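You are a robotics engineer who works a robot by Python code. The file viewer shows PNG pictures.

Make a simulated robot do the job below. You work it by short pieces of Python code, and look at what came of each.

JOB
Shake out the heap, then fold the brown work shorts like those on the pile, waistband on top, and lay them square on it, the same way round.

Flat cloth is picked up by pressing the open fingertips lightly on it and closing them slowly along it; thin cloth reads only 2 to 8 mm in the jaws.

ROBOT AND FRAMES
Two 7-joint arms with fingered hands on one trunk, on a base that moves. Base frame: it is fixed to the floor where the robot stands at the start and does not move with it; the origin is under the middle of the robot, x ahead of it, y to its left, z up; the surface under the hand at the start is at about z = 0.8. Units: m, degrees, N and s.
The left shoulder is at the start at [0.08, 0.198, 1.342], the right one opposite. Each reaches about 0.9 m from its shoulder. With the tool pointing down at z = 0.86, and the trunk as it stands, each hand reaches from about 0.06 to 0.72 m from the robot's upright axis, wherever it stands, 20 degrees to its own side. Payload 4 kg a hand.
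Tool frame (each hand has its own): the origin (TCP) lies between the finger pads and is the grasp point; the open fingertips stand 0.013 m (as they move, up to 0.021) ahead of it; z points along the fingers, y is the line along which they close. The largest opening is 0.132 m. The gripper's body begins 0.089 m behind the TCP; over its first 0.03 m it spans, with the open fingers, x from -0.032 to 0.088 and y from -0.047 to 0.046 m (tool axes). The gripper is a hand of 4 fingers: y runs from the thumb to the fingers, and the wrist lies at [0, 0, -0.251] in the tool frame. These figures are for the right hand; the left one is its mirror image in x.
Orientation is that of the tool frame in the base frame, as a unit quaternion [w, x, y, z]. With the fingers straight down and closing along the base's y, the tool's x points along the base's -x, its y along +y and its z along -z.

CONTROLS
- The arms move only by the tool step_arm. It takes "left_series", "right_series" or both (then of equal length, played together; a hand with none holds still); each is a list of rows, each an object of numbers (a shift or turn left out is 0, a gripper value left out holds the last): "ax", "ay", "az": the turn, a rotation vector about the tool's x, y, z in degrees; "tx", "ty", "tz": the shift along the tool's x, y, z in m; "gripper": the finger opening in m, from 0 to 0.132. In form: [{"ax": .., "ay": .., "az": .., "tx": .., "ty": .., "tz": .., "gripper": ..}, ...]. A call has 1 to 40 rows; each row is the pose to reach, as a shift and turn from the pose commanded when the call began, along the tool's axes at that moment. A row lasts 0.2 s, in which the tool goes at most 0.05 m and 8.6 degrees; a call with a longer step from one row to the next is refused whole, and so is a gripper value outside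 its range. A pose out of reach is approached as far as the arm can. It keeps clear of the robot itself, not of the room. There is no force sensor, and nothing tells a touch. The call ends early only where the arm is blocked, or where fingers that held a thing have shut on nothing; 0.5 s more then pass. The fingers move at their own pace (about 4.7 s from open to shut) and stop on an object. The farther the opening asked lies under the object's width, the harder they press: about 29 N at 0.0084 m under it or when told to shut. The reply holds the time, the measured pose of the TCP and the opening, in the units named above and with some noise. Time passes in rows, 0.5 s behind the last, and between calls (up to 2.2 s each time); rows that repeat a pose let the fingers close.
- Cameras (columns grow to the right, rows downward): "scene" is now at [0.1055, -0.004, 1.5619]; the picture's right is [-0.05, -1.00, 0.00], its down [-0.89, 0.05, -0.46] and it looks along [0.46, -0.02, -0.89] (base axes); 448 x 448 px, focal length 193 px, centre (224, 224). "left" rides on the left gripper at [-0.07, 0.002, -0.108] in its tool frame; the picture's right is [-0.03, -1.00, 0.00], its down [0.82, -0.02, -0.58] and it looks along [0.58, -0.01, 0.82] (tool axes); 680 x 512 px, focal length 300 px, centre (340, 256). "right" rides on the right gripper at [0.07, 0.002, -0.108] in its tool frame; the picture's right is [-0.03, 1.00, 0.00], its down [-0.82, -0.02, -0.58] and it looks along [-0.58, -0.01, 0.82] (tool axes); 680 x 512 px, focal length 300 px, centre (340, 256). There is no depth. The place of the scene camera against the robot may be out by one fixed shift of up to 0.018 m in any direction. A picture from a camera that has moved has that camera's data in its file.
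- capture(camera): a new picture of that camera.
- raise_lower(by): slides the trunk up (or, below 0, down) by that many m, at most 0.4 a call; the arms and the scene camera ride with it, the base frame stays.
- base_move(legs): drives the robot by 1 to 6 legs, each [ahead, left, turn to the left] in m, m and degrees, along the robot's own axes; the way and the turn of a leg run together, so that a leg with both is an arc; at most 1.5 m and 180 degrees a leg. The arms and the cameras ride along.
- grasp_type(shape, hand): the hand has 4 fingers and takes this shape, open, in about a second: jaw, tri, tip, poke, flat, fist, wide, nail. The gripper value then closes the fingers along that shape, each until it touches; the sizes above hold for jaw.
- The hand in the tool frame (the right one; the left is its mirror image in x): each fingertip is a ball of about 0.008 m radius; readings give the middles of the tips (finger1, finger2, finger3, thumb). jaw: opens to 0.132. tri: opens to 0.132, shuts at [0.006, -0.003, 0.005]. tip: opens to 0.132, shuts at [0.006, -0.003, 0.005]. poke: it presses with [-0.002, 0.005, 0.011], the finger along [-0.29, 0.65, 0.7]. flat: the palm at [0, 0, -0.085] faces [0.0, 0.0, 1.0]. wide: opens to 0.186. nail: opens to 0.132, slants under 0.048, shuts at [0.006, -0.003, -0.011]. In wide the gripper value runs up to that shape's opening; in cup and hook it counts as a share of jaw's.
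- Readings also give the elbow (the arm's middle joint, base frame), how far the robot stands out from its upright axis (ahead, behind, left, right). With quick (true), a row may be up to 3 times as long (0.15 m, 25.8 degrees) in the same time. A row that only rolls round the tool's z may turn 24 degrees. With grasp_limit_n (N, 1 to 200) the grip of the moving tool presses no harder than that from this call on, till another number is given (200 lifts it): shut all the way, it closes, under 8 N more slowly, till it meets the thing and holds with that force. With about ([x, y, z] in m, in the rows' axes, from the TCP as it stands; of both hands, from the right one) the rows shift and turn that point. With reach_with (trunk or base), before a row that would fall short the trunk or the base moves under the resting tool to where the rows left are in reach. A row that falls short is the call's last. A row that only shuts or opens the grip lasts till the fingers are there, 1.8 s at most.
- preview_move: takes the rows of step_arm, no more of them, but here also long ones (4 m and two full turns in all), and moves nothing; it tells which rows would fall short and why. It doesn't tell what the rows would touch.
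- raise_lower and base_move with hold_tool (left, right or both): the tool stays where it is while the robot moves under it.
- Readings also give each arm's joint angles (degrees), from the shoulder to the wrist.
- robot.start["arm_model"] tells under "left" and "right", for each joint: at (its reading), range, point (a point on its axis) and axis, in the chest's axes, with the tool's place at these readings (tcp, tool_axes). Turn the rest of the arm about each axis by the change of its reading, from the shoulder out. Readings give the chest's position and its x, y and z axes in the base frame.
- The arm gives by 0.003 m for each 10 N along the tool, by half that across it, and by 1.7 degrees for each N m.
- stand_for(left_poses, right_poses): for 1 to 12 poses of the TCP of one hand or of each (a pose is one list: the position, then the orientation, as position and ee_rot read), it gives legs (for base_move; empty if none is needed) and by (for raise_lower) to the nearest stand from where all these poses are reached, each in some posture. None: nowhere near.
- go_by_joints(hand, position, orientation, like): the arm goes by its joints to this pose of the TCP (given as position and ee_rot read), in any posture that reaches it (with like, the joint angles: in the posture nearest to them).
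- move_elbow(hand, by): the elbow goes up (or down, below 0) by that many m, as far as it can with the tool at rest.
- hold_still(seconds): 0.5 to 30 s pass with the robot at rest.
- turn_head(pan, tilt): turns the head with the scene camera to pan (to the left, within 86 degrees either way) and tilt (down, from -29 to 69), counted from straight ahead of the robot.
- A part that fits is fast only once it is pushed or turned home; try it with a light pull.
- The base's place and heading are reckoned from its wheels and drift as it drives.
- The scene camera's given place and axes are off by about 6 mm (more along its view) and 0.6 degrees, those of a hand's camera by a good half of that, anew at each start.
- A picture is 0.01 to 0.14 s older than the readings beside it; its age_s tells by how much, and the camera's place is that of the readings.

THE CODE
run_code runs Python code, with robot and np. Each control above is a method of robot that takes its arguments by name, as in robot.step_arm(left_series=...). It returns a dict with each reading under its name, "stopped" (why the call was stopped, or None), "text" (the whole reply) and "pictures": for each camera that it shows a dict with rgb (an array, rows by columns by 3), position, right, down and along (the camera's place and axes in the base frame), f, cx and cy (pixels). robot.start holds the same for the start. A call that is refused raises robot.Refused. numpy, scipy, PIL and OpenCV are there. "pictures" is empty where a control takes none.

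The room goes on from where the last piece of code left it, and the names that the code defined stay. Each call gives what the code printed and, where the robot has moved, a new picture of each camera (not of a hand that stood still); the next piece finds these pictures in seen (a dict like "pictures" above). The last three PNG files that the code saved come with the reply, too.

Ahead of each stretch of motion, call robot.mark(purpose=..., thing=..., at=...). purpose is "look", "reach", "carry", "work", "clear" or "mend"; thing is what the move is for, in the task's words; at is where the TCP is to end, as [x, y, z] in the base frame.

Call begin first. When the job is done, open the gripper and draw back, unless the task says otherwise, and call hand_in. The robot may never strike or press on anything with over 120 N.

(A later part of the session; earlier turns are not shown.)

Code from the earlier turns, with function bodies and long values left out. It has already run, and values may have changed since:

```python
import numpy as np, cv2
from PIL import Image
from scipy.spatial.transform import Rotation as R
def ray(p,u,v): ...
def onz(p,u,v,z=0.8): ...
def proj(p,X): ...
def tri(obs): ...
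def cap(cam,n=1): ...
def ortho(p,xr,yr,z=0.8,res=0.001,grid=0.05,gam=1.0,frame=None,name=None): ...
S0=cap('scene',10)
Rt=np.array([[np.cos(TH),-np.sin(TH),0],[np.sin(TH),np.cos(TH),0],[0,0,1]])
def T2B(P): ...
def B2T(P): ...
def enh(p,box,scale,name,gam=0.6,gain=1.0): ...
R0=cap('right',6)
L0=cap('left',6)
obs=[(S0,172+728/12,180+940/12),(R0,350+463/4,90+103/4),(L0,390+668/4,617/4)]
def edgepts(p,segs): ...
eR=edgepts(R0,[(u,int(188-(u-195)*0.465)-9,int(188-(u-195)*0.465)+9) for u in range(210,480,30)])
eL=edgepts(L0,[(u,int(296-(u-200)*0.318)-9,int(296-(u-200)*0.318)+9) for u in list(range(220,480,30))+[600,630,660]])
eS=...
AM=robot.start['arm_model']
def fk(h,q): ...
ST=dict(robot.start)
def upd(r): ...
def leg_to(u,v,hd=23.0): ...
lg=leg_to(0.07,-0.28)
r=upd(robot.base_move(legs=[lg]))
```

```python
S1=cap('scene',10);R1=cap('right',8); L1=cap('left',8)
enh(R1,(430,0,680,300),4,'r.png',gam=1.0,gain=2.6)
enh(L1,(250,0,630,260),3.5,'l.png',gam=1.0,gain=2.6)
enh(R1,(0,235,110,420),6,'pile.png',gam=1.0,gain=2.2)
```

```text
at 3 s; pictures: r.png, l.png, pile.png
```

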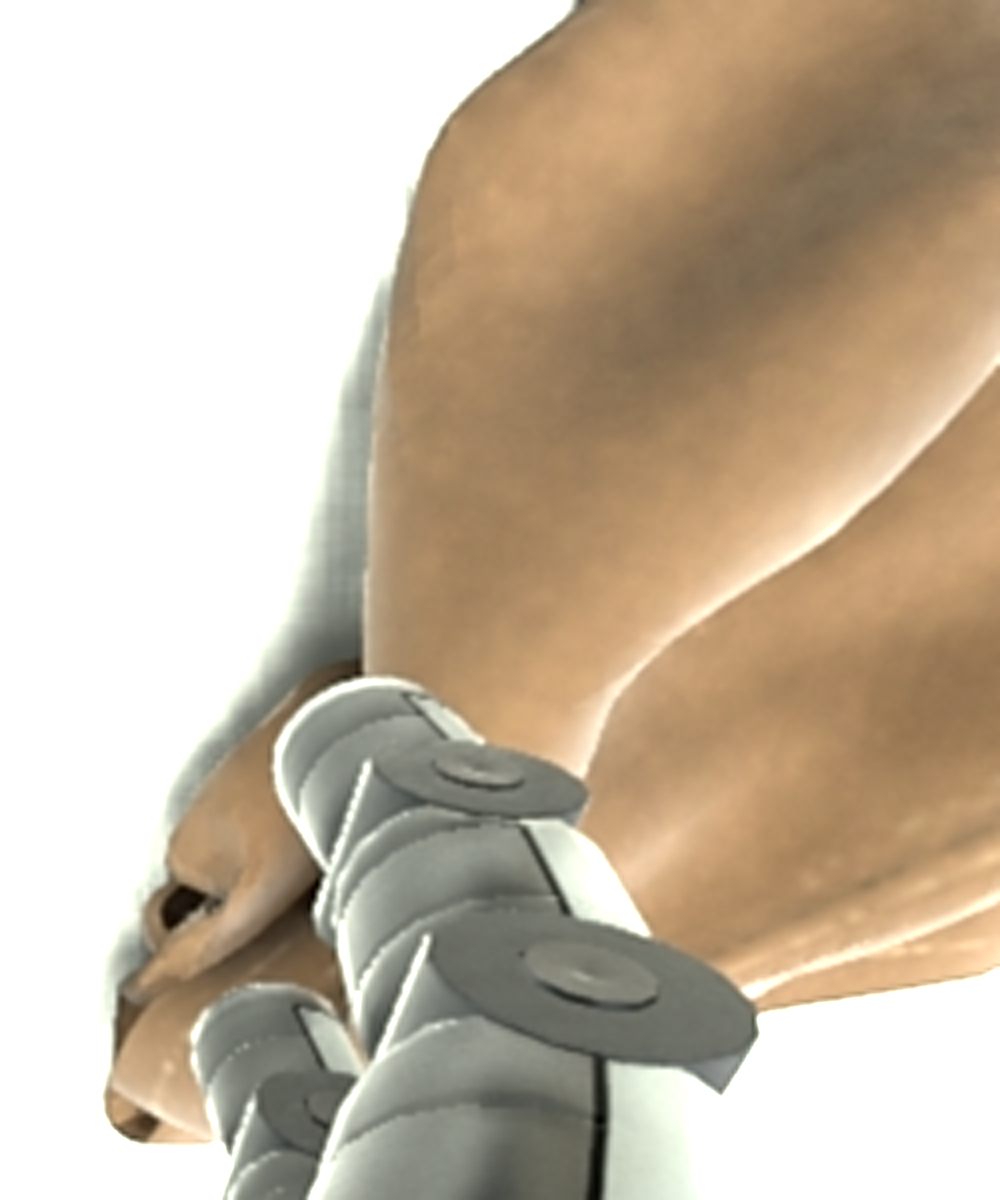

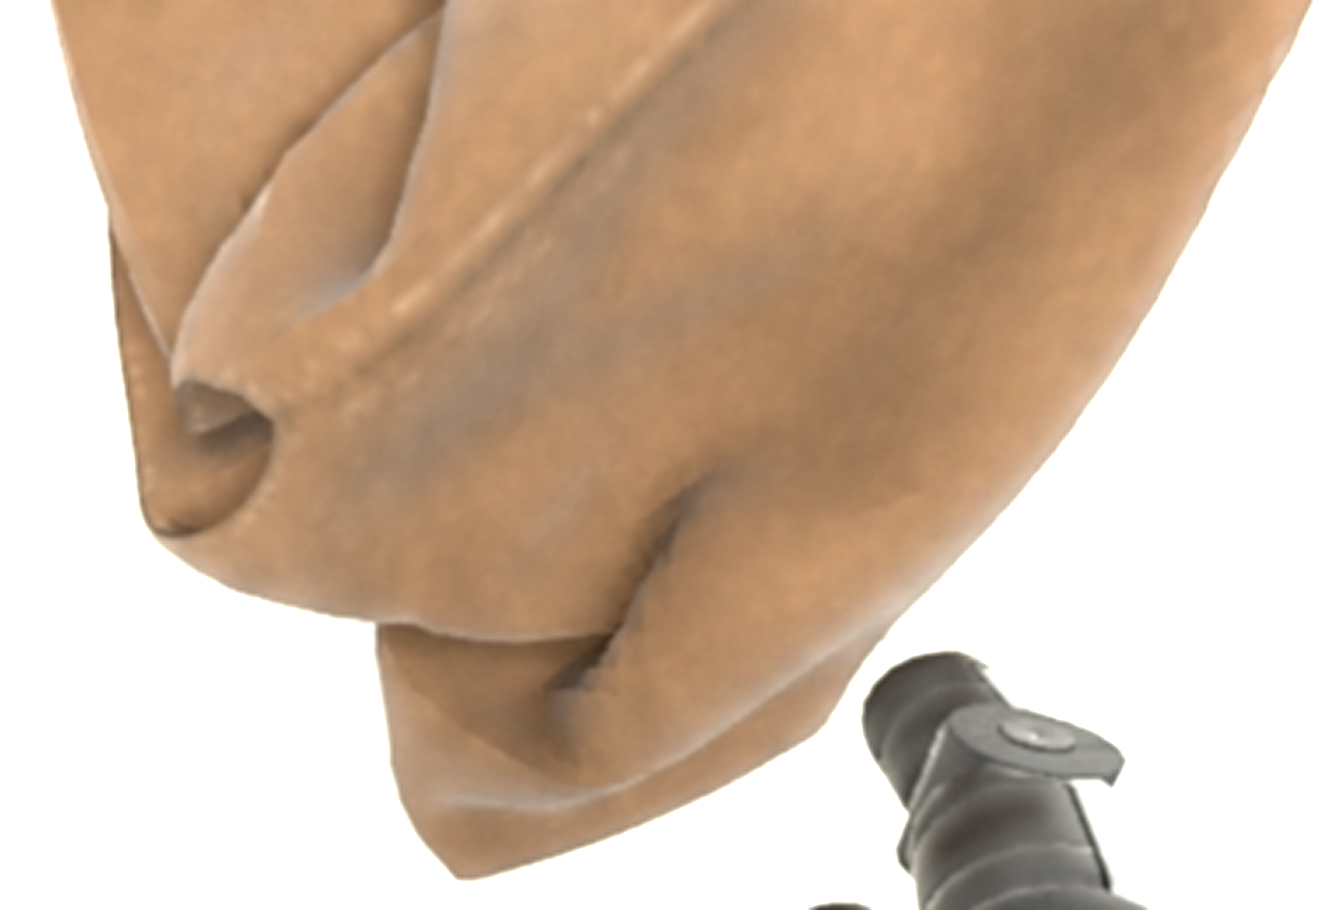

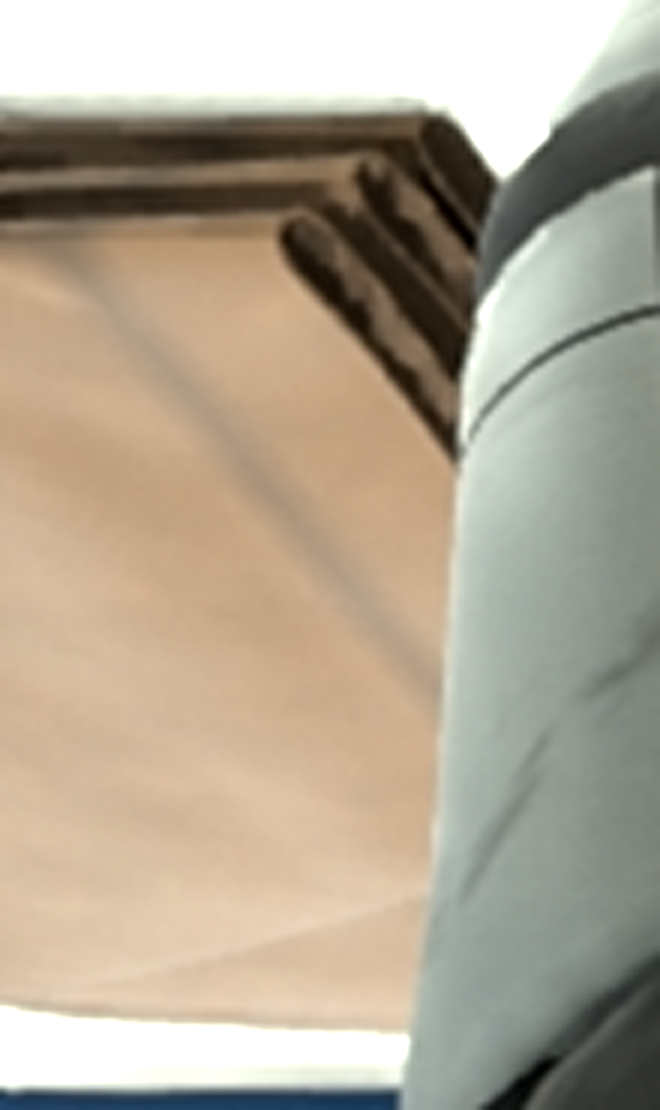

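```python
from scipy.spatial.transform import Slerp
from scipy.interpolate import PchipInterpolator
def q2R(q): return R.from_quat([q[1],q[2],q[3],q[0]]).as_matrix()
def R2q(M):
    q=R.from_matrix(M).as_quat(); return [float(q[3]),float(q[0]),float(q[1]),float(q[2])]
def meas(h): return B2T(ST[h+'_position']), Rt.T@q2R(ST[h+'_ee_rot'])
CMD={}
def sync(hs=('left','right')):
    for h in hs: CMD[h]=meas(h)
sync()
def Rz(a): return R.from_euler('z',a,degrees=True).as_matrix()
def Ry(a): return R.from_euler('y',a,degrees=True).as_matrix()
def Rx(a): return R.from_euler('x',a,degrees=True).as_matrix()
D0=np.diag([-1.,1,-1])
def ori(yaw=0,tilt=0,toward=0):
    # fingers down, turned by yaw; then the fingers lean by tilt toward the table heading 'toward'
    return Rz(toward)@Ry(-tilt)@Rz(-toward)@Rz(yaw)@D0
def plan(W,v=0.04,w=7.5,minrows=1):
    # W: hand -> list of (pos,R,grip) in table axes, equally many per hand; one flowing path through them
    hs=list(W); n=len(W[hs[0]]); P={};Q={};G={}
    for h in hs:
        ps=[CMD[h][0]];rs=[CMD[h][1]];G[h]=[]
        for p,r_,g in W[h]:
            ps.append(ps[-1] if p is None else np.array(p,float)); rs.append(rs[-1] if r_ is None else r_); G[h].append(g)
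        P[h]=np.array(ps);Q[h]=R.from_matrix(np.array(rs))
    vs=np.broadcast_to(v,(n,))
    dt=[max(max(np.linalg.norm(P[h][i+1]-P[h][i])/vs[i],np.degrees((Q[h][i].inv()*Q[h][i+1]).magnitude())/w) for h in hs) for i in range(n)]
    t=np.concatenate([[0],np.cumsum(np.maximum(dt,1e-3))]); N=max(int(np.ceil(t[-1])),minrows)
    while True:
        ts=np.linspace(0,t[-1],N+1); out={}; ok=True
        for h in hs:
            pp=PchipInterpolator(t,P[h])(ts) if n>1 else np.array([P[h][0]+(P[h][1]-P[h][0])*x/t[-1] for x in ts])
            rr=Slerp(t,Q[h])(np.clip(ts,0,t[-1]))
            if np.linalg.norm(np.diff(pp,axis=0),axis=1).max()>max(0.049,max(vs)*1.2 if max(vs)>0.05 else 0): ok=False
            gs=[G[h][min(max(np.searchsorted(t,x-1e-9)-1,0),n-1)] for x in ts[1:]]
            out[h]=list(zip(pp[1:],rr.as_matrix()[1:],gs))
        if ok: return out
        N+=1
def torows(h,seq):
    p0,r0=CMD[h]; rows=[]
    for p,r_,g in seq:
        t=r0.T@(np.asarray(p)-p0); a=np.degrees(R.from_matrix(r0.T@r_).as_rotvec())
        d=dict(tx=float(t[0]),ty=float(t[1]),tz=float(t[2]),ax=float(a[0]),ay=float(a[1]),az=float(a[2]))
        if g is not None: d['gripper']=float(g)
        rows.append(d)
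    return rows
def show():
    for h in('left','right'):
        p,r_=meas(h); print(h,np.round(p,4),'err',np.round(p-CMD[h][0],4),'z',np.round(r_[:,2],2),'y',np.round(r_[:,1],2),'w',ST[h+'_width'],'q',ST[h+'_joint angles'],'elb',np.round(B2T(ST[h+'_elbow']),2))
    print('t',ST['clock'],'chest',np.round(B2T(ST['chest position']),3),'stopped',ST.get('stopped'))
def run(S,**kw):
    n=len(next(iter(S.values())))
    for i in range(0,n,40):
        r=upd(robot.step_arm(**{h+'_series':torows(h,S[h][i:i+40]) for h in S},**kw))
        if r['stopped']:
            print('STOPPED',r['text']); sync(list(S)); return r
        for h in S:
            CMD[h]=(np.array(S[h][min(i+39,n-1)][0]),S[h][min(i+39,n-1)][1])
    return r
def prev(S):
    return robot.preview_move(**{h+'_series':torows(h,S[h][:40]) for h in S})['text']
def mark(purpose,thing,at): robot.mark(purpose=purpose,thing=thing,at=[float(x) for x in T2B(at)])
S=plan({'left':[([0.60,-0.13,1.0],ori(0),None)],'right':[([0.60,-0.42,0.98],ori(0),None)]})
print(prev(S))
mark('reach','waistband of the brown work shorts',[0.60,-0.42,0.98])
r=run(S); show()
```

```text
every row is in reach
left fingertips at the last pose, as now bent (base frame): [[0.589, 0.19, 0.996], [0.556, 0.176, 0.996], [0.614, 0.04, 0.996], [0.647, 0.054, 0.996]]
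right fingertips at the last pose, as now bent (base frame): [[0.669, -0.091, 0.976], [0.703, -0.077, 0.976], [0.76, -0.213, 0.976], [0.727, -0.227, 0.976]]
left [ 0.5987 -0.1284  1.0006] err [-0.0013  0.0016  0.0006] z [ 0. -0. -1.] y [ 0.  1. -0.] w 0.132 q [-4.1, -8.2, 81.9, 39.9, 118.6, 149.5, -146.8] elb [ 0.3  -0.11  1.16]
right [ 0.5987 -0.4189  0.9812] err [-0.0013  0.0011  0.0012] z [ 0. -0. -1.] y [ 0.  1. -0.] w 0.132 q [-9.5, -5.5, 74.6, 43.5, 120.2, 147.3, 39.3] elb [ 0.3  -0.46  1.15]
t 4.2 chest [ 0.076 -0.29   1.343] stopped None
at 4 s; pictures: scene, right, left
```

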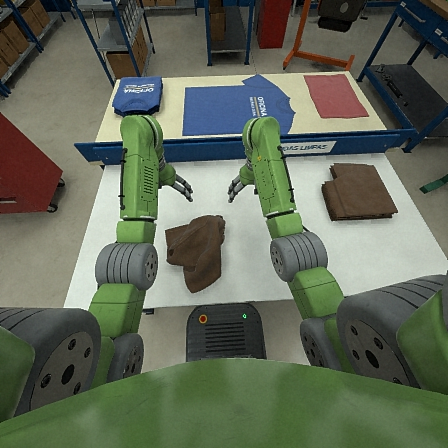

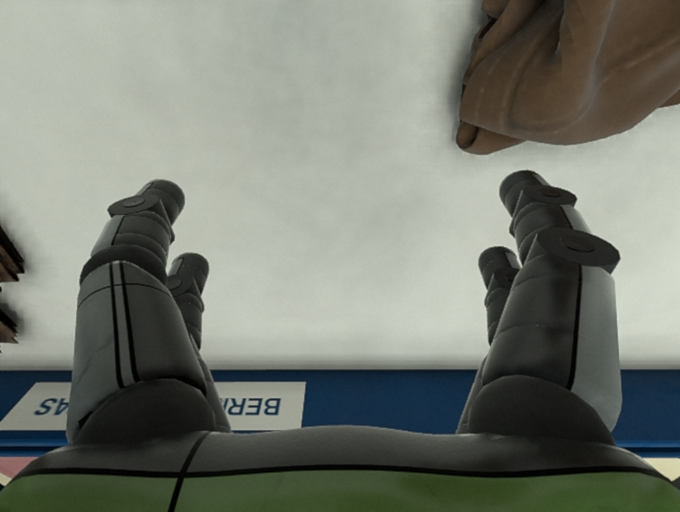

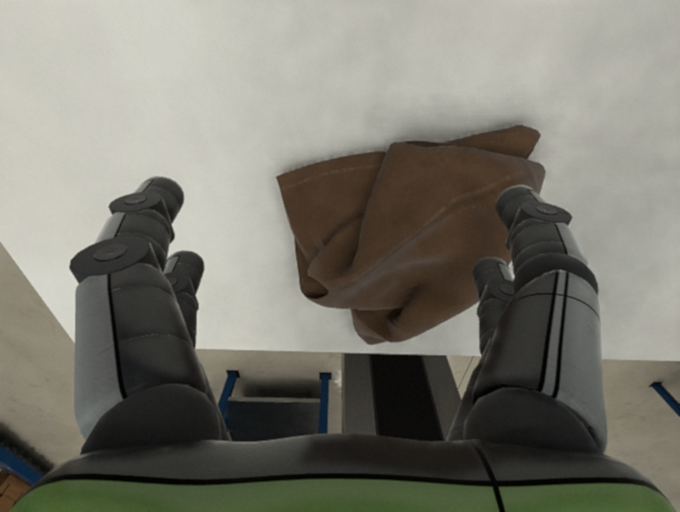

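```python
S2=cap('scene',10);R2=cap('right',8); L2=cap('left',8)
enh(R2,(440,0,680,180),5,'r.png',gam=1.0,gain=2.6)
enh(L2,(265,110,565,355),4.4,'l.png',gam=1.0,gain=2.6)
enh(S2,(155,205,240,300),12,'heap.png',gam=1.0,gain=2.2)
```

```text
at 4 s; pictures: r.png, l.png, heap.png
```

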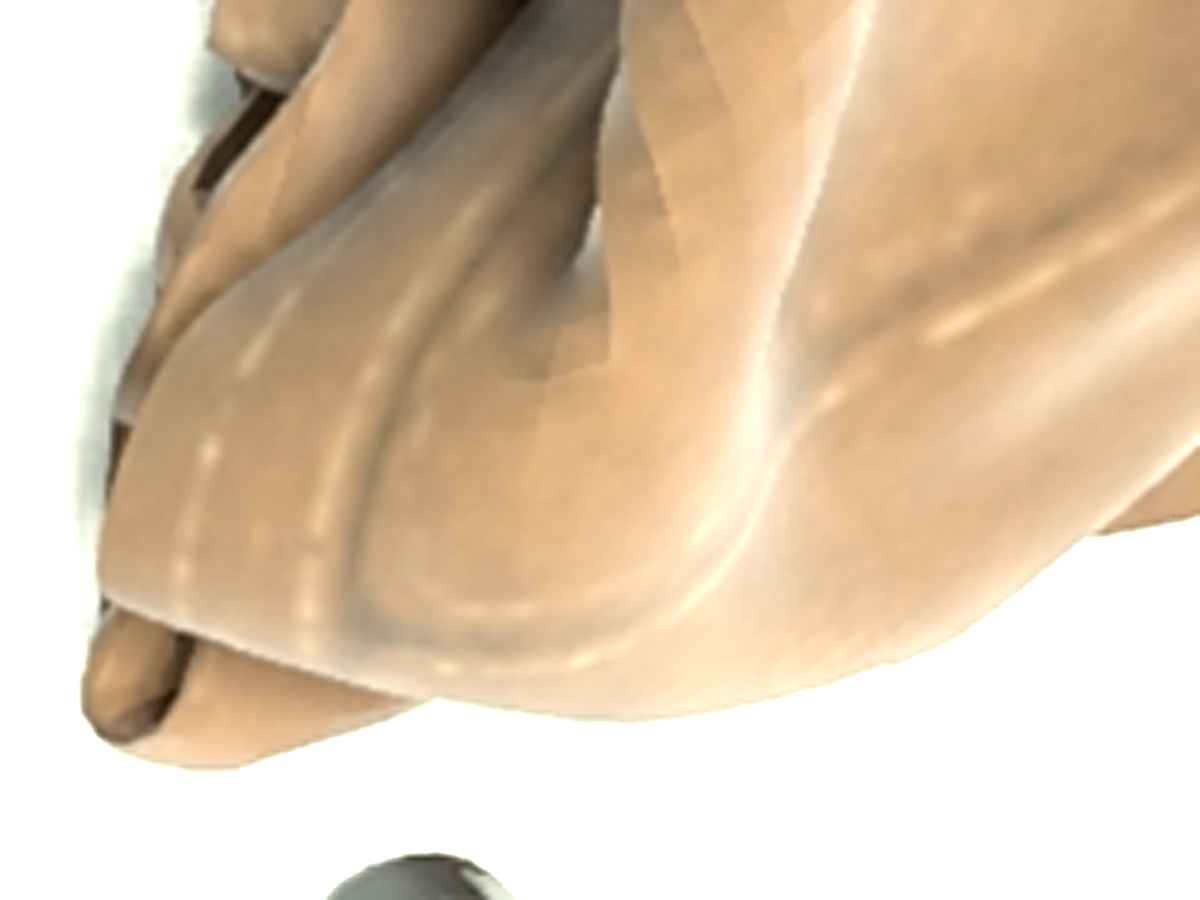

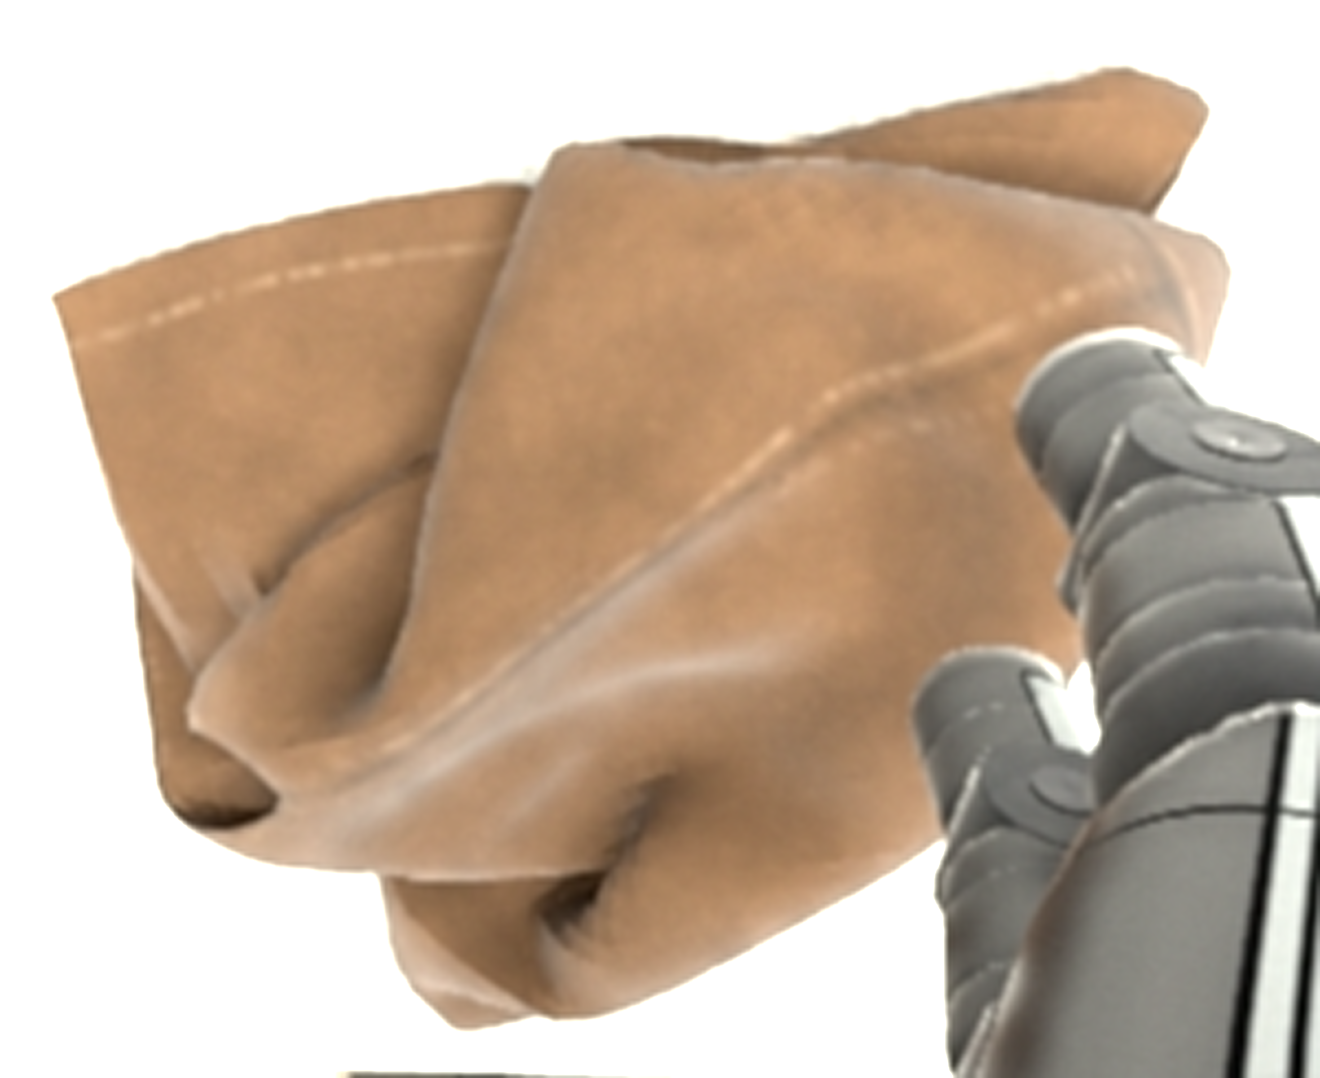

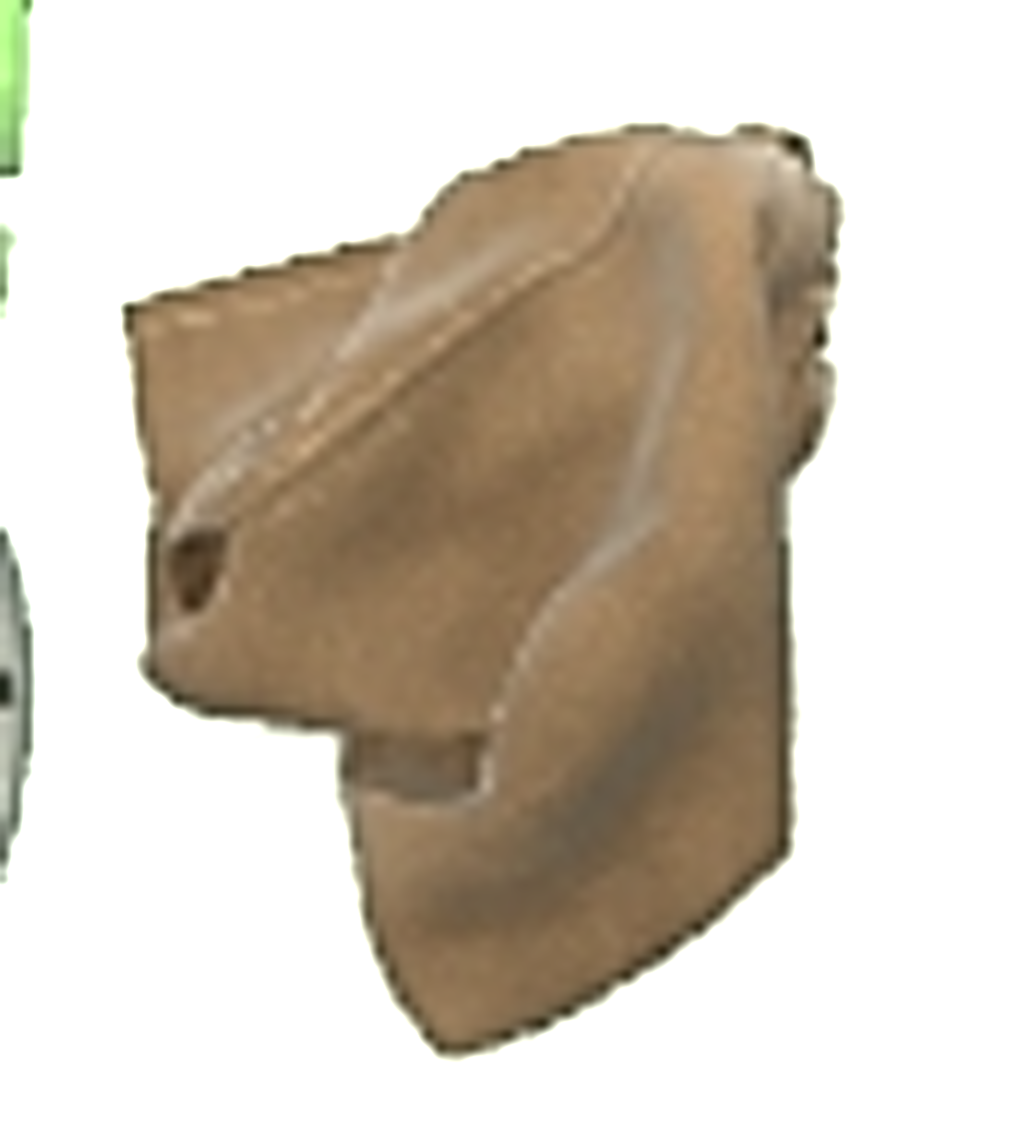

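```python
def triT(obs):
    X,e=tri(obs); return np.round(B2T(X),4),[x.tolist() for x in e]
def epi(p,u,v,q,zs):
    return [(z,np.round(proj(q,onz(p,u,v,z)),1).tolist(),np.round(B2T(onz(p,u,v,z))[:2],3).tolist()) for z in zs]
print('junction',triT([(R2,510,125),(L2,265+1155/4.4,110+265/4.4)]))
print('edge far',triT([(R2,460,117),(L2,544,169)]))
print('low fold',triT([(R2,458,144),(L2,539,134)]))
print('seam kink',triT([(R2,440+810/5,385/5),(L2,265+850/4.4,110+395/4.4),(S2,155+590/12,205+245/12)]))
print('hem corner',triT([(L2,265+55/4.4,110+297/4.4),(S2,155+127/12,205+308/12)]))
print('crotch',triT([(L2,265+280/4.4,110+800/4.4),(S2,155+232/12,205+528/12),(L1,250+275/3.5,415/3.5)]))
print('near corner',triT([(L2,265+465/4.4,110+1027/4.4),(S2,155+450/12,205+1055/12),(L1,250+465/3.5,878/3.5)]))
# plane sweep between the two right-hand pictures and left picture
for z in (0.83,0.85,0.87):
    a=ortho(R2,(0.48,0.66),(-0.38,-0.18),z=z,res=0.0005,gam=0.6,frame=T2B,grid=0.02)
    b=ortho(L2,(0.48,0.66),(-0.38,-0.18),z=z,res=0.0005,gam=0.6,frame=T2B,grid=0.02)
    c=ortho(R1,(0.48,0.66),(-0.38,-0.18),z=z,res=0.0005,gam=0.6,frame=T2B,grid=0.02)
    row=np.hstack([a,b,c]); M=row if z==0.83 else np.vstack([M,row])
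Image.fromarray(M).save('o.png')
```

```text
junction (array([ 0.5816, -0.2942,  0.8517]), [[-0.2, 0.3], [-0.2, 0.2]])
edge far (array([ 0.5777, -0.3238,  0.8305]), [[1.3, -2.0], [1.4, -1.4]])
low fold (array([ 0.6042, -0.3159,  0.8146]), [[0.2, -0.3], [0.2, -0.3]])
seam kink (array([ 0.5505, -0.2384,  0.848 ]), [[1.3, -3.7], [-4.1, 0.3], [0.8, -0.9]])
hem corner (array([ 0.5529, -0.0652,  0.8064]), [[-0.3, 0.1], [0.1, -0.0]])
crotch (array([ 0.4472, -0.1211,  0.8622]), [[0.3, -1.4], [0.0, -0.4], [-0.6, 3.8]])
near corner (array([ 0.2897, -0.1846,  0.8059]), [[-0.0, -0.4], [0.1, -0.1], [-0.3, 0.7]])
at 4 s; pictures: o.png
```

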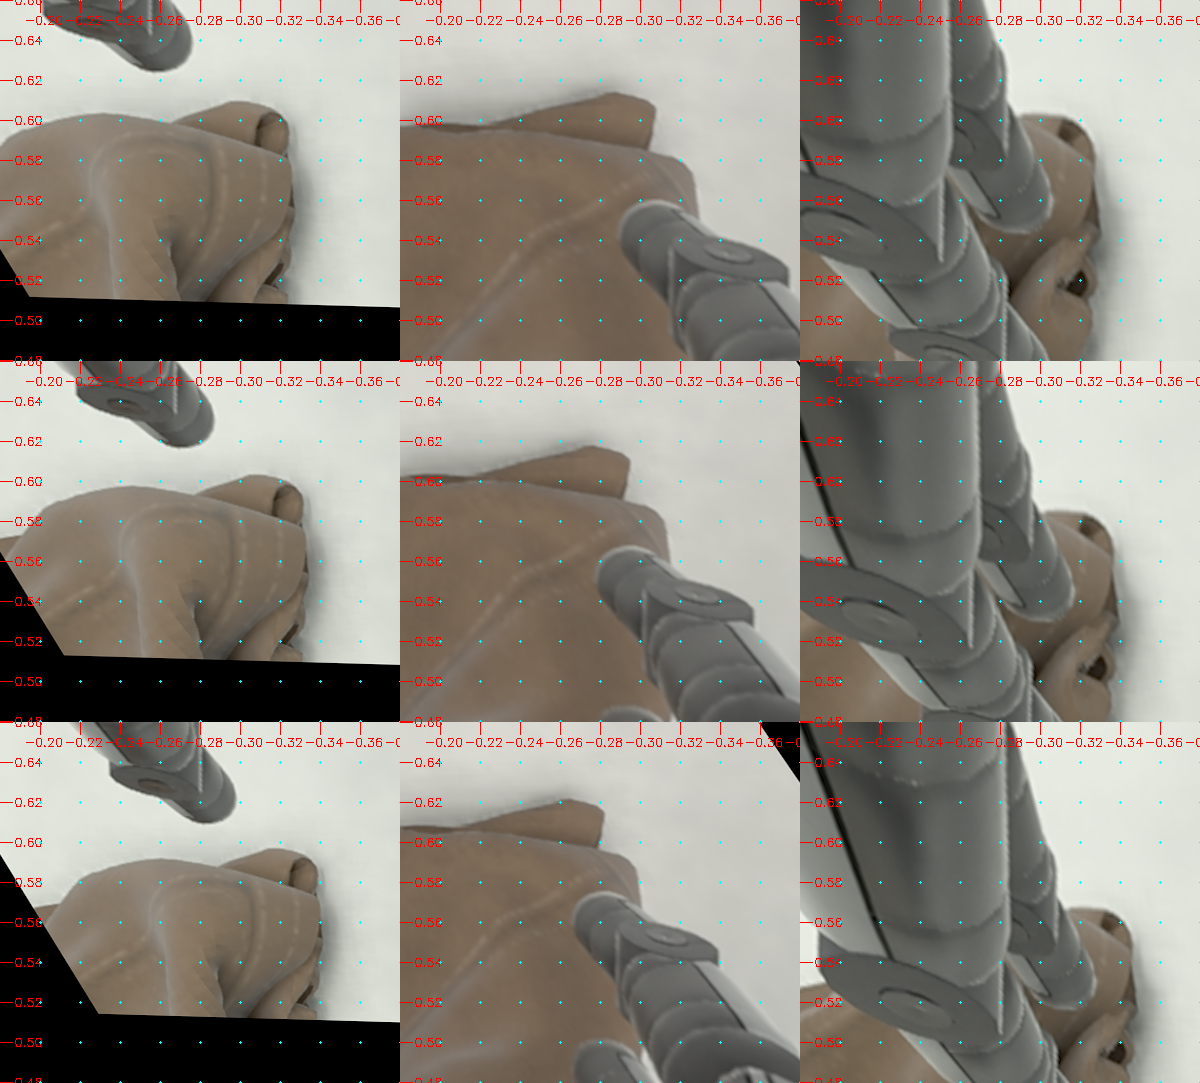

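```python
oL=ori(90,12,90)
gp=np.array([0.573,-0.299,0.844])
pre=gp-oL[:,2]*0.06
S=plan({'left':[([0.585,-0.22,0.97],ori(55,6,90),0.055),(pre,oL,0.055)],
        'right':[([0.57,-0.54,0.99],ori(55,10,90),None),([0.56,-0.60,0.99],ori(90,20,90),None)]})
print(len(S['left']),prev(S))
mark('reach','waistband of the brown work shorts',gp)
r=run(S); show(); print(ST['left_fingertips'])
```

```text
13 every row is in reach
left fingertips at the last pose, as now bent (base frame): [[0.572, -0.074, 0.902], [0.586, -0.107, 0.895], [0.722, -0.049, 0.895], [0.709, -0.016, 0.903]]
right fingertips at the last pose, as now bent (base frame): [[0.686, -0.376, 0.98], [0.673, -0.345, 0.993], [0.809, -0.287, 0.993], [0.822, -0.318, 0.981]]
left [ 0.572  -0.3111  0.9032] err [-0.001   0.0003  0.0005] z [-0.    0.21 -0.98] y [-1.  0.  0.] w 0.0553 q [-32.4, 10.2, 45.8, 48.5, 112.8, 143.4, -26.9] elb [ 0.31 -0.2   1.11]
right [ 0.5586 -0.5995  0.9915] err [-0.0014  0.0005  0.0015] z [ 0.    0.34 -0.94] y [-1. -0. -0.] w 0.132 q [25.3, -8.8, 88.2, 27.1, 136.8, 151.3, -82.0] elb [ 0.28 -0.55  1.18]
t 8.1 chest [ 0.076 -0.292  1.338] stopped None
[[-0.0182, 0.0359, 0.0049], [0.0179, 0.0352, 0.0053], [0.0178, -0.0345, 0.0051], [-0.0174, -0.0345, 0.0047]]
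at 8 s; pictures: scene, right, left
```

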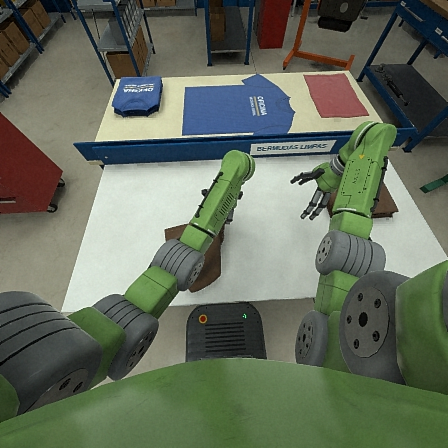

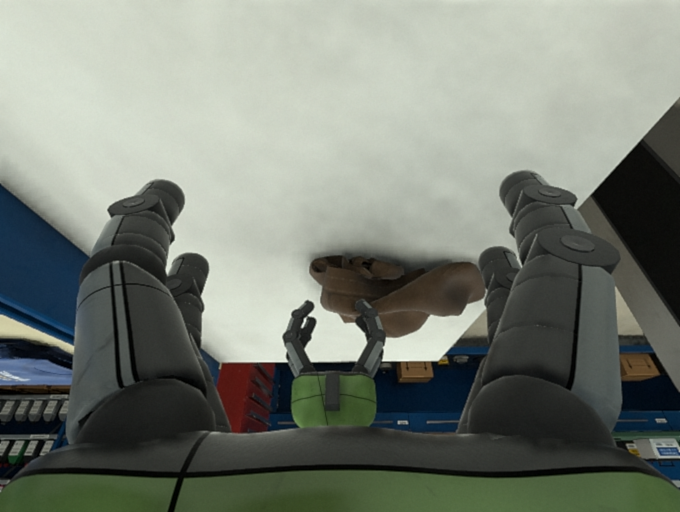

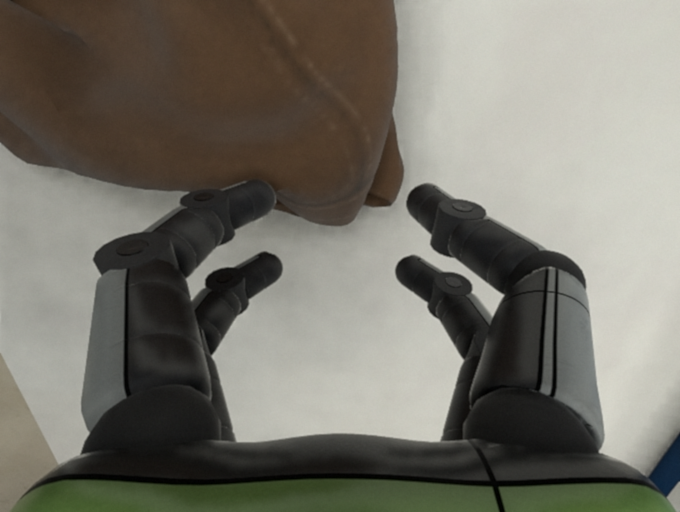

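```python
R3=cap('right',8); L3=cap('left',4)
def encrop(p,box,scale,name,gain=2.4,flip=False,pts=None,gam=1.0):
    src=p.get('f32',p['rgb'].astype(np.float32))
    c=cv2.resize(src[box[1]:box[3],box[0]:box[2]],None,fx=scale,fy=scale,interpolation=cv2.INTER_CUBIC)
    c=np.ascontiguousarray((255*np.clip(c*gain/255,0,1)**gam).astype(np.uint8))
    if pts is not None:
        for X in pts:
            uv=(proj(p,T2B(X))-box[:2])*scale; cv2.circle(c,(int(uv[0]),int(uv[1])),4,(255,0,0),-1)
    if flip: c=np.ascontiguousarray(c[::-1,::-1])
    # ticks in source pixels
    H,Wd=c.shape[:2]; step=10 if scale>=6 else 20 if scale>=3 else 50
    for u in range(-(-box[0]//step)*step,box[2],step):
        x=int((u-box[0])*scale); x=Wd-1-x if flip else x; cv2.line(c,(x,0),(x,8),(0,0,255),1); cv2.putText(c,str(u),(x-12,20),0,0.4,(0,0,255),1)
    for v in range(-(-box[1]//step)*step,box[3],step):
        y=int((v-box[1])*scale); y=H-1-y if flip else y; cv2.line(c,(0,y),(8,y),(0,0,255),1); cv2.putText(c,str(v),(10,y+4),0,0.4,(0,0,255),1)
    Image.fromarray(c).save(name)
tips=[gp+oL@np.array([sx*0.018,sy*0.0355,0.005]) for sx in(-1,1) for sy in(-1,1)]
encrop(R3,(290,240,450,350),8,'r.png',flip=True,pts=tips,gain=2.8)
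encrop(L3,(200,60,480,300),4,'l.png',pts=tips)
```

```text
at 8 s; pictures: r.png, l.png
```

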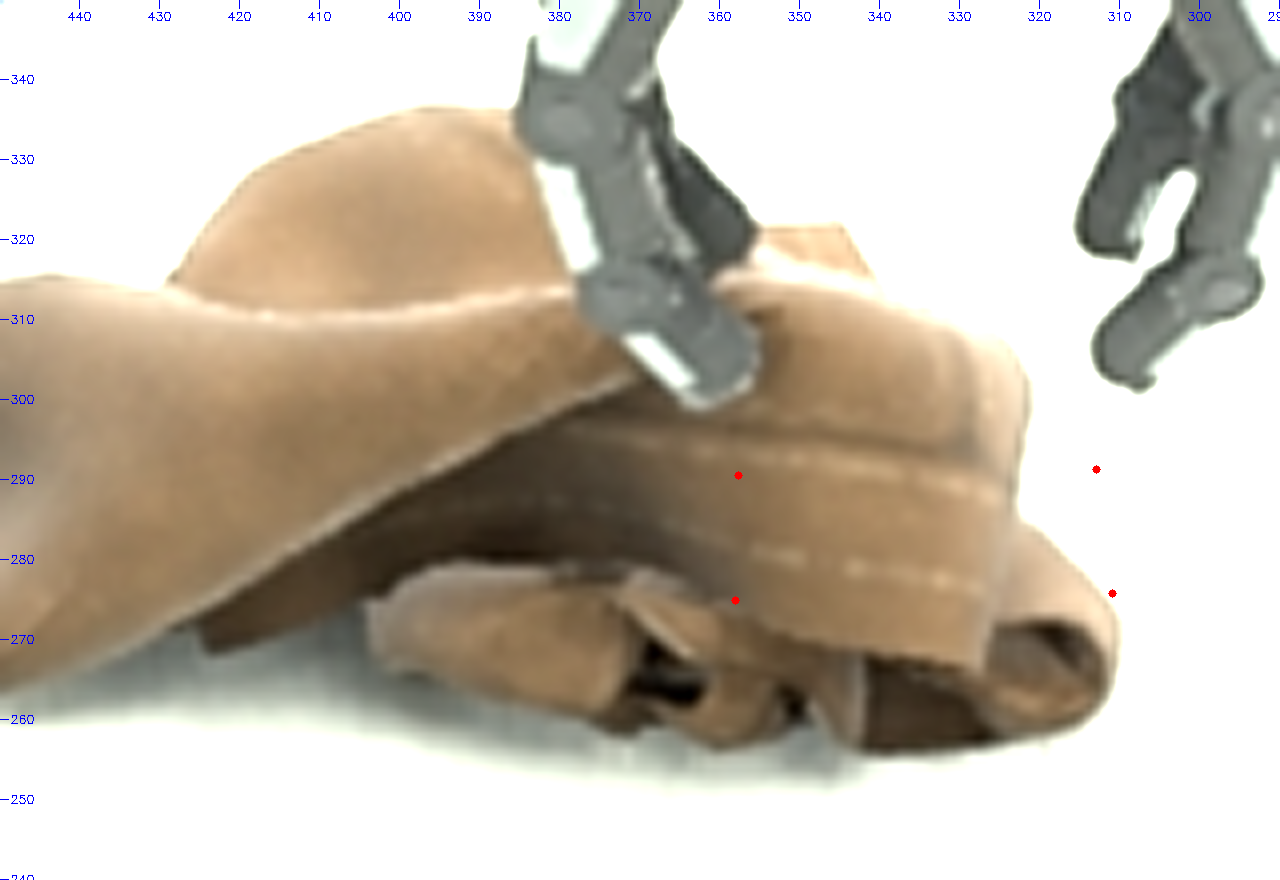

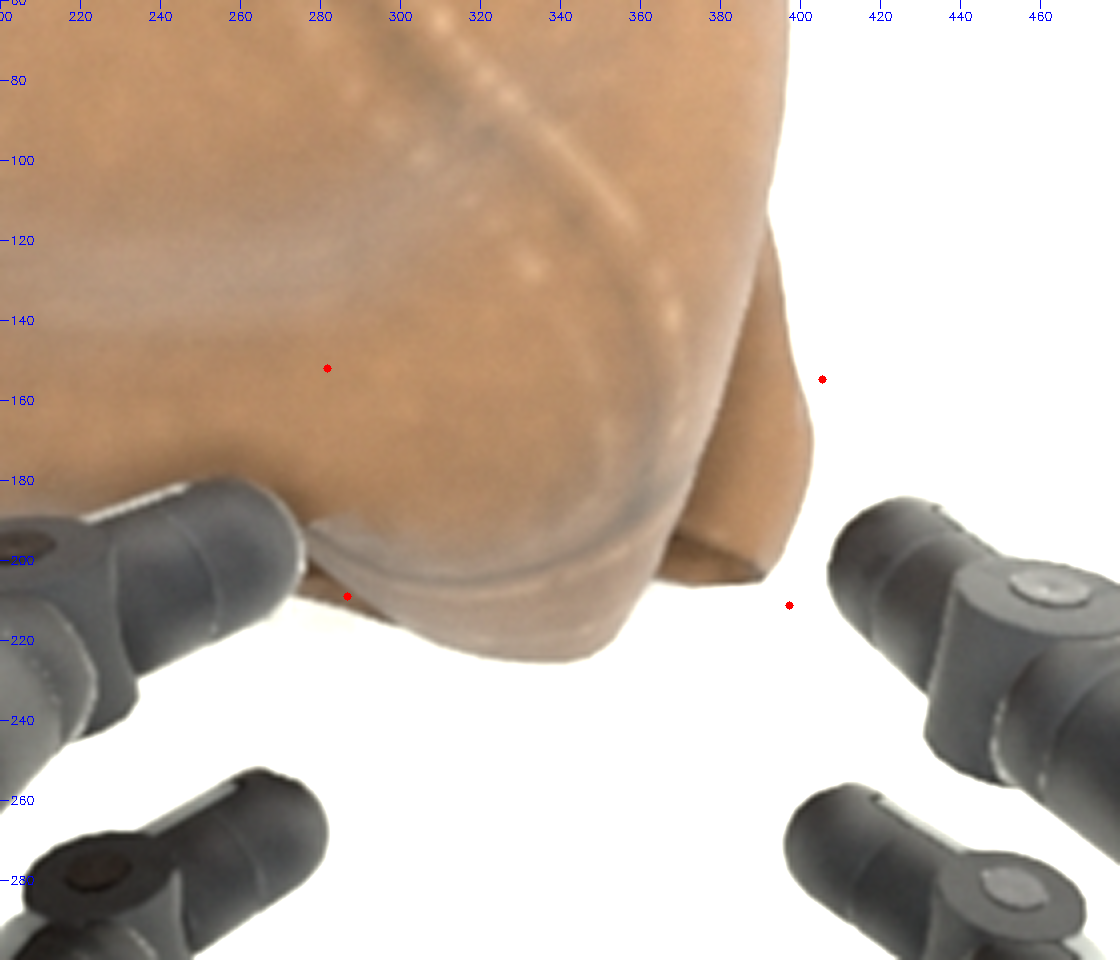

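```python
gp=np.array([0.569,-0.295,0.845])
mark('reach','waistband of the brown work shorts',gp)
S=plan({'left':[(gp,oL,None)]},v=0.025)
S['left']+= [(gp,oL,0.0)]*2
r=run(S); show(); print(ST['left_fingertips'])
R4=cap('right',4)
encrop(R4,(290,240,450,350),8,'r.png',flip=True,gain=2.8)
```

```text
left [ 0.5681 -0.2945  0.8462] err [-0.0009  0.0005  0.0012] z [-0.    0.21 -0.98] y [-1.  0.  0.] w 0.0 q [-31.0, 9.9, 36.2, 52.7, 120.9, 132.4, -19.3] elb [ 0.3  -0.18  1.08]
right [ 0.5588 -0.5996  0.9914] err [-0.0012  0.0004  0.0014] z [ 0.    0.34 -0.94] y [-1. -0. -0.] w 0.132 q [25.3, -8.6, 88.0, 27.1, 136.8, 151.3, -82.0] elb [ 0.28 -0.55  1.18]
t 12.2 chest [ 0.076 -0.291  1.338] stopped None
[[-0.0174, 0.0136, 0.0061], [0.0174, 0.0075, 0.0055], [0.0177, -0.0092, 0.0057], [-0.0184, -0.0039, 0.0062]]
at 12 s; pictures: scene, left, r.png
```

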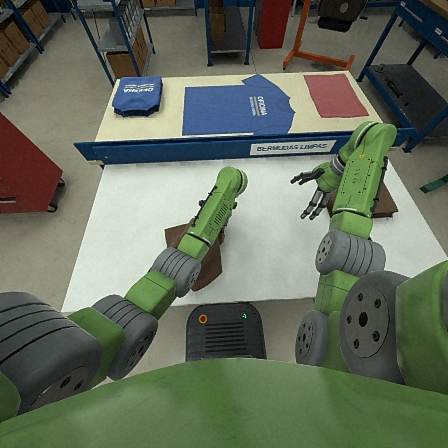

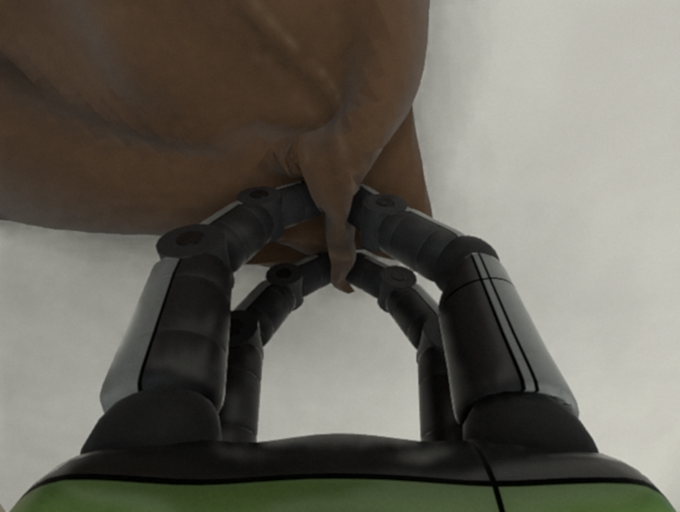

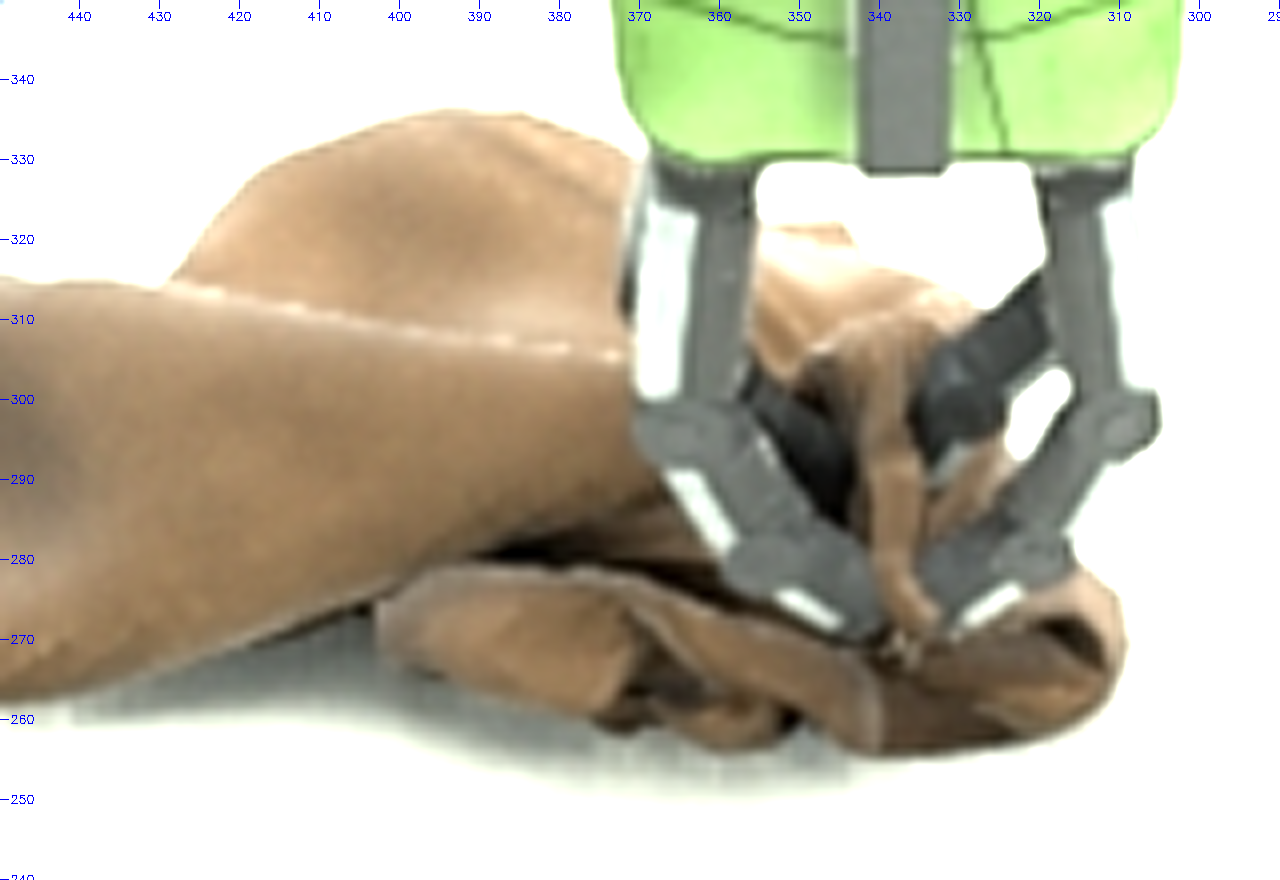

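```python
S=plan({'left':[([0.565,-0.285,0.95],ori(90,0,90),None),([0.54,-0.24,1.17],ori(90,30,-90),None),([0.53,-0.22,1.37],ori(90,62,-90),None)],
        'right':[([0.555,-0.60,1.04],ori(90,28,90),None),([0.54,-0.59,1.14],ori(90,45,90),None),([0.53,-0.58,1.25],ori(90,62,90),None)]},v=0.035)
print(len(S['left']),prev(S))
```

```text
16 left hand would fall short: row 8, 9, 10, 11, 12, 13, 14, 15, 16 (row 8: joint 3, 6 at its end (1 is at the shoulder); short by 0.022 m and 3.0 degrees; the last pose is in reach with the trunk moved by -0.15 m; with reach_with the robot looks for a place from which the rows are in reach)
right hand would fall short: row 4, 5, 6, 7, 8, 9, 10, 11, 12, 13, 14, 15, 16 (row 4: joint 3, 6 at its end (1 is at the shoulder); short by 0.007 m and 1.0 degrees; no clear posture reaches the last pose from here; it does with the base -0.141 m ahead and -0.141 to the left; it does with the tool turned by [6.0, -13.0, -26.0] degrees about the base axes; with reach_with the robot looks for a place from which the rows are in reach)
left fingertips at the last pose, as now bent (base frame): [[0.557, 0.003, 1.352], [0.569, -0.011, 1.384], [0.585, -0.004, 1.384], [0.573, 0.01, 1.351]]
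right fingertips at the last pose, as now bent (base frame): [[0.646, -0.359, 1.233], [0.639, -0.343, 1.265], [0.775, -0.285, 1.265], [0.782, -0.301, 1.233]]
at 12 s; pictures: scene
```

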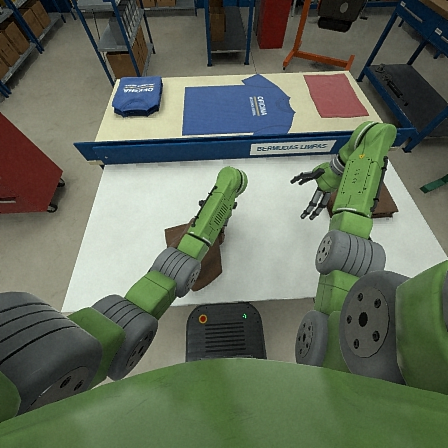

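```python
from scipy.optimize import least_squares
def chest():
    return B2T(ST['chest position']), Rt.T@np.array(ST['chest axes']).T
print(np.round(chest()[1],3))
def chest():
    hd=ST['robot x, y, heading'][2]
    return B2T(ST['chest position']), Rz(hd-23.0)
for h in('left','right'):
    c,Rc=chest(); p,r_,pts=fk(h,ST[h+'_joint angles']); print(h,np.round(c+Rc@p-meas(h)[0],4))
def ik(h,p,r_,q0,ch=None,wq=0.0005):
    c,Rc=ch or chest(); pl=Rc.T@(np.asarray(p)-c); rl=Rc.T@r_
    rg=np.array(AM[h]['range']); q0=np.clip(np.array(q0,float),rg[:,0]+1.1,rg[:,1]-1.1)
    def f(q):
        a,b,_=fk(h,q); return np.concatenate([(a-pl)*10,R.from_matrix(b@rl.T).as_rotvec()*2,wq*(q-q0)*0.3])
    s=least_squares(f,q0,bounds=(rg[:,0]+1,rg[:,1]-1),x_scale=30,max_nfev=40)
    e=f(s.x); pts=[c+Rc@x for x in fk(h,s.x)[2]]
    return s.x,np.linalg.norm(e[:3])/10,np.degrees(np.linalg.norm(e[3:6])/2),pts
def bendinfo(h,p,r_,ch=None):
    # least wrist bend over the elbow's self-motion, and the elbow height there
    c,Rc=ch or chest(); w=Rc.T@(np.asarray(p)-0.251*r_[:,2]-c); z=Rc.T@r_[:,2]
    sh=np.array([0.079,0.1975 if h=='left' else -0.1975,0]); d=w-sh; q1=np.arctan2(d[1],d[0]); rr=np.hypot(d[0],d[1])
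    res=[]
    for q2 in np.arange(-66,124,2.):
        for q3 in np.arange(-26,95.1,2.):
            pass
    return None
m=AM['left']; P=np.array(m['point']); 
print([np.linalg.norm(P[i+1]-P[i]) for i in range(6)], np.linalg.norm(P[5]-P[3]))
for q in ([0,0,0,2,0,0,0],[0,30,0,2,0,0,0],[0,0,30,2,0,0,0],[0,0,0,32,0,0,0],[0,0,0,90,0,90,0],[0,0,0,90,0,164,0]):
    a,b,pts=fk('left',q); print(q,np.round(pts[2],3),np.round(pts[3],3),np.round(pts[5],3),np.round(b[:,2],2))
```

```text
[[ 1.     0.009  0.002]
 [-0.009  1.    -0.001]
 [-0.002  0.001  1.   ]]
left [ 0.0003 -0.001   0.0016]
right [-0.0004 -0.0007  0.0016]
[np.float64(0.10000004999998749), np.float64(0.16795433903296453), np.float64(0.17182229191813267), np.float64(0.1040185560368918), np.float64(0.20750262648940132), np.float64(0.07000014285699707)] 0.30720019531243786
[0, 0, 0, 2, 0, 0, 0] [ 0.079  0.197 -0.168] [ 0.115  0.197 -0.336] [ 0.09   0.198 -0.642] [ 0.04  0.   -1.  ]
[0, 30, 0, 2, 0, 0, 0] [ 0.163  0.197 -0.145] [ 0.278  0.197 -0.273] [ 0.41   0.197 -0.55 ] [ 0.53 -0.   -0.85]
[0, 0, 30, 2, 0, 0, 0] [ 0.079  0.197 -0.168] [ 0.194  0.197 -0.295] [ 0.326  0.197 -0.573] [ 0.53 -0.   -0.85]
[0, 0, 0, 32, 0, 0, 0] [ 0.079  0.197 -0.168] [ 0.115  0.197 -0.336] [ 0.247  0.198 -0.613] [ 0.53 -0.   -0.85]
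[0, 0, 0, 90, 0, 90, 0] [ 0.079  0.197 -0.168] [ 0.115  0.197 -0.336] [ 0.42   0.197 -0.372] [0.25 0.43 0.87]
[0, 0, 0, 90, 0, 164, 0] [ 0.079  0.197 -0.168] [ 0.115  0.197 -0.336] [ 0.42   0.197 -0.372] [-0.47  0.85  0.24]
at 12 s; pictures: none, as the robot has not moved
```

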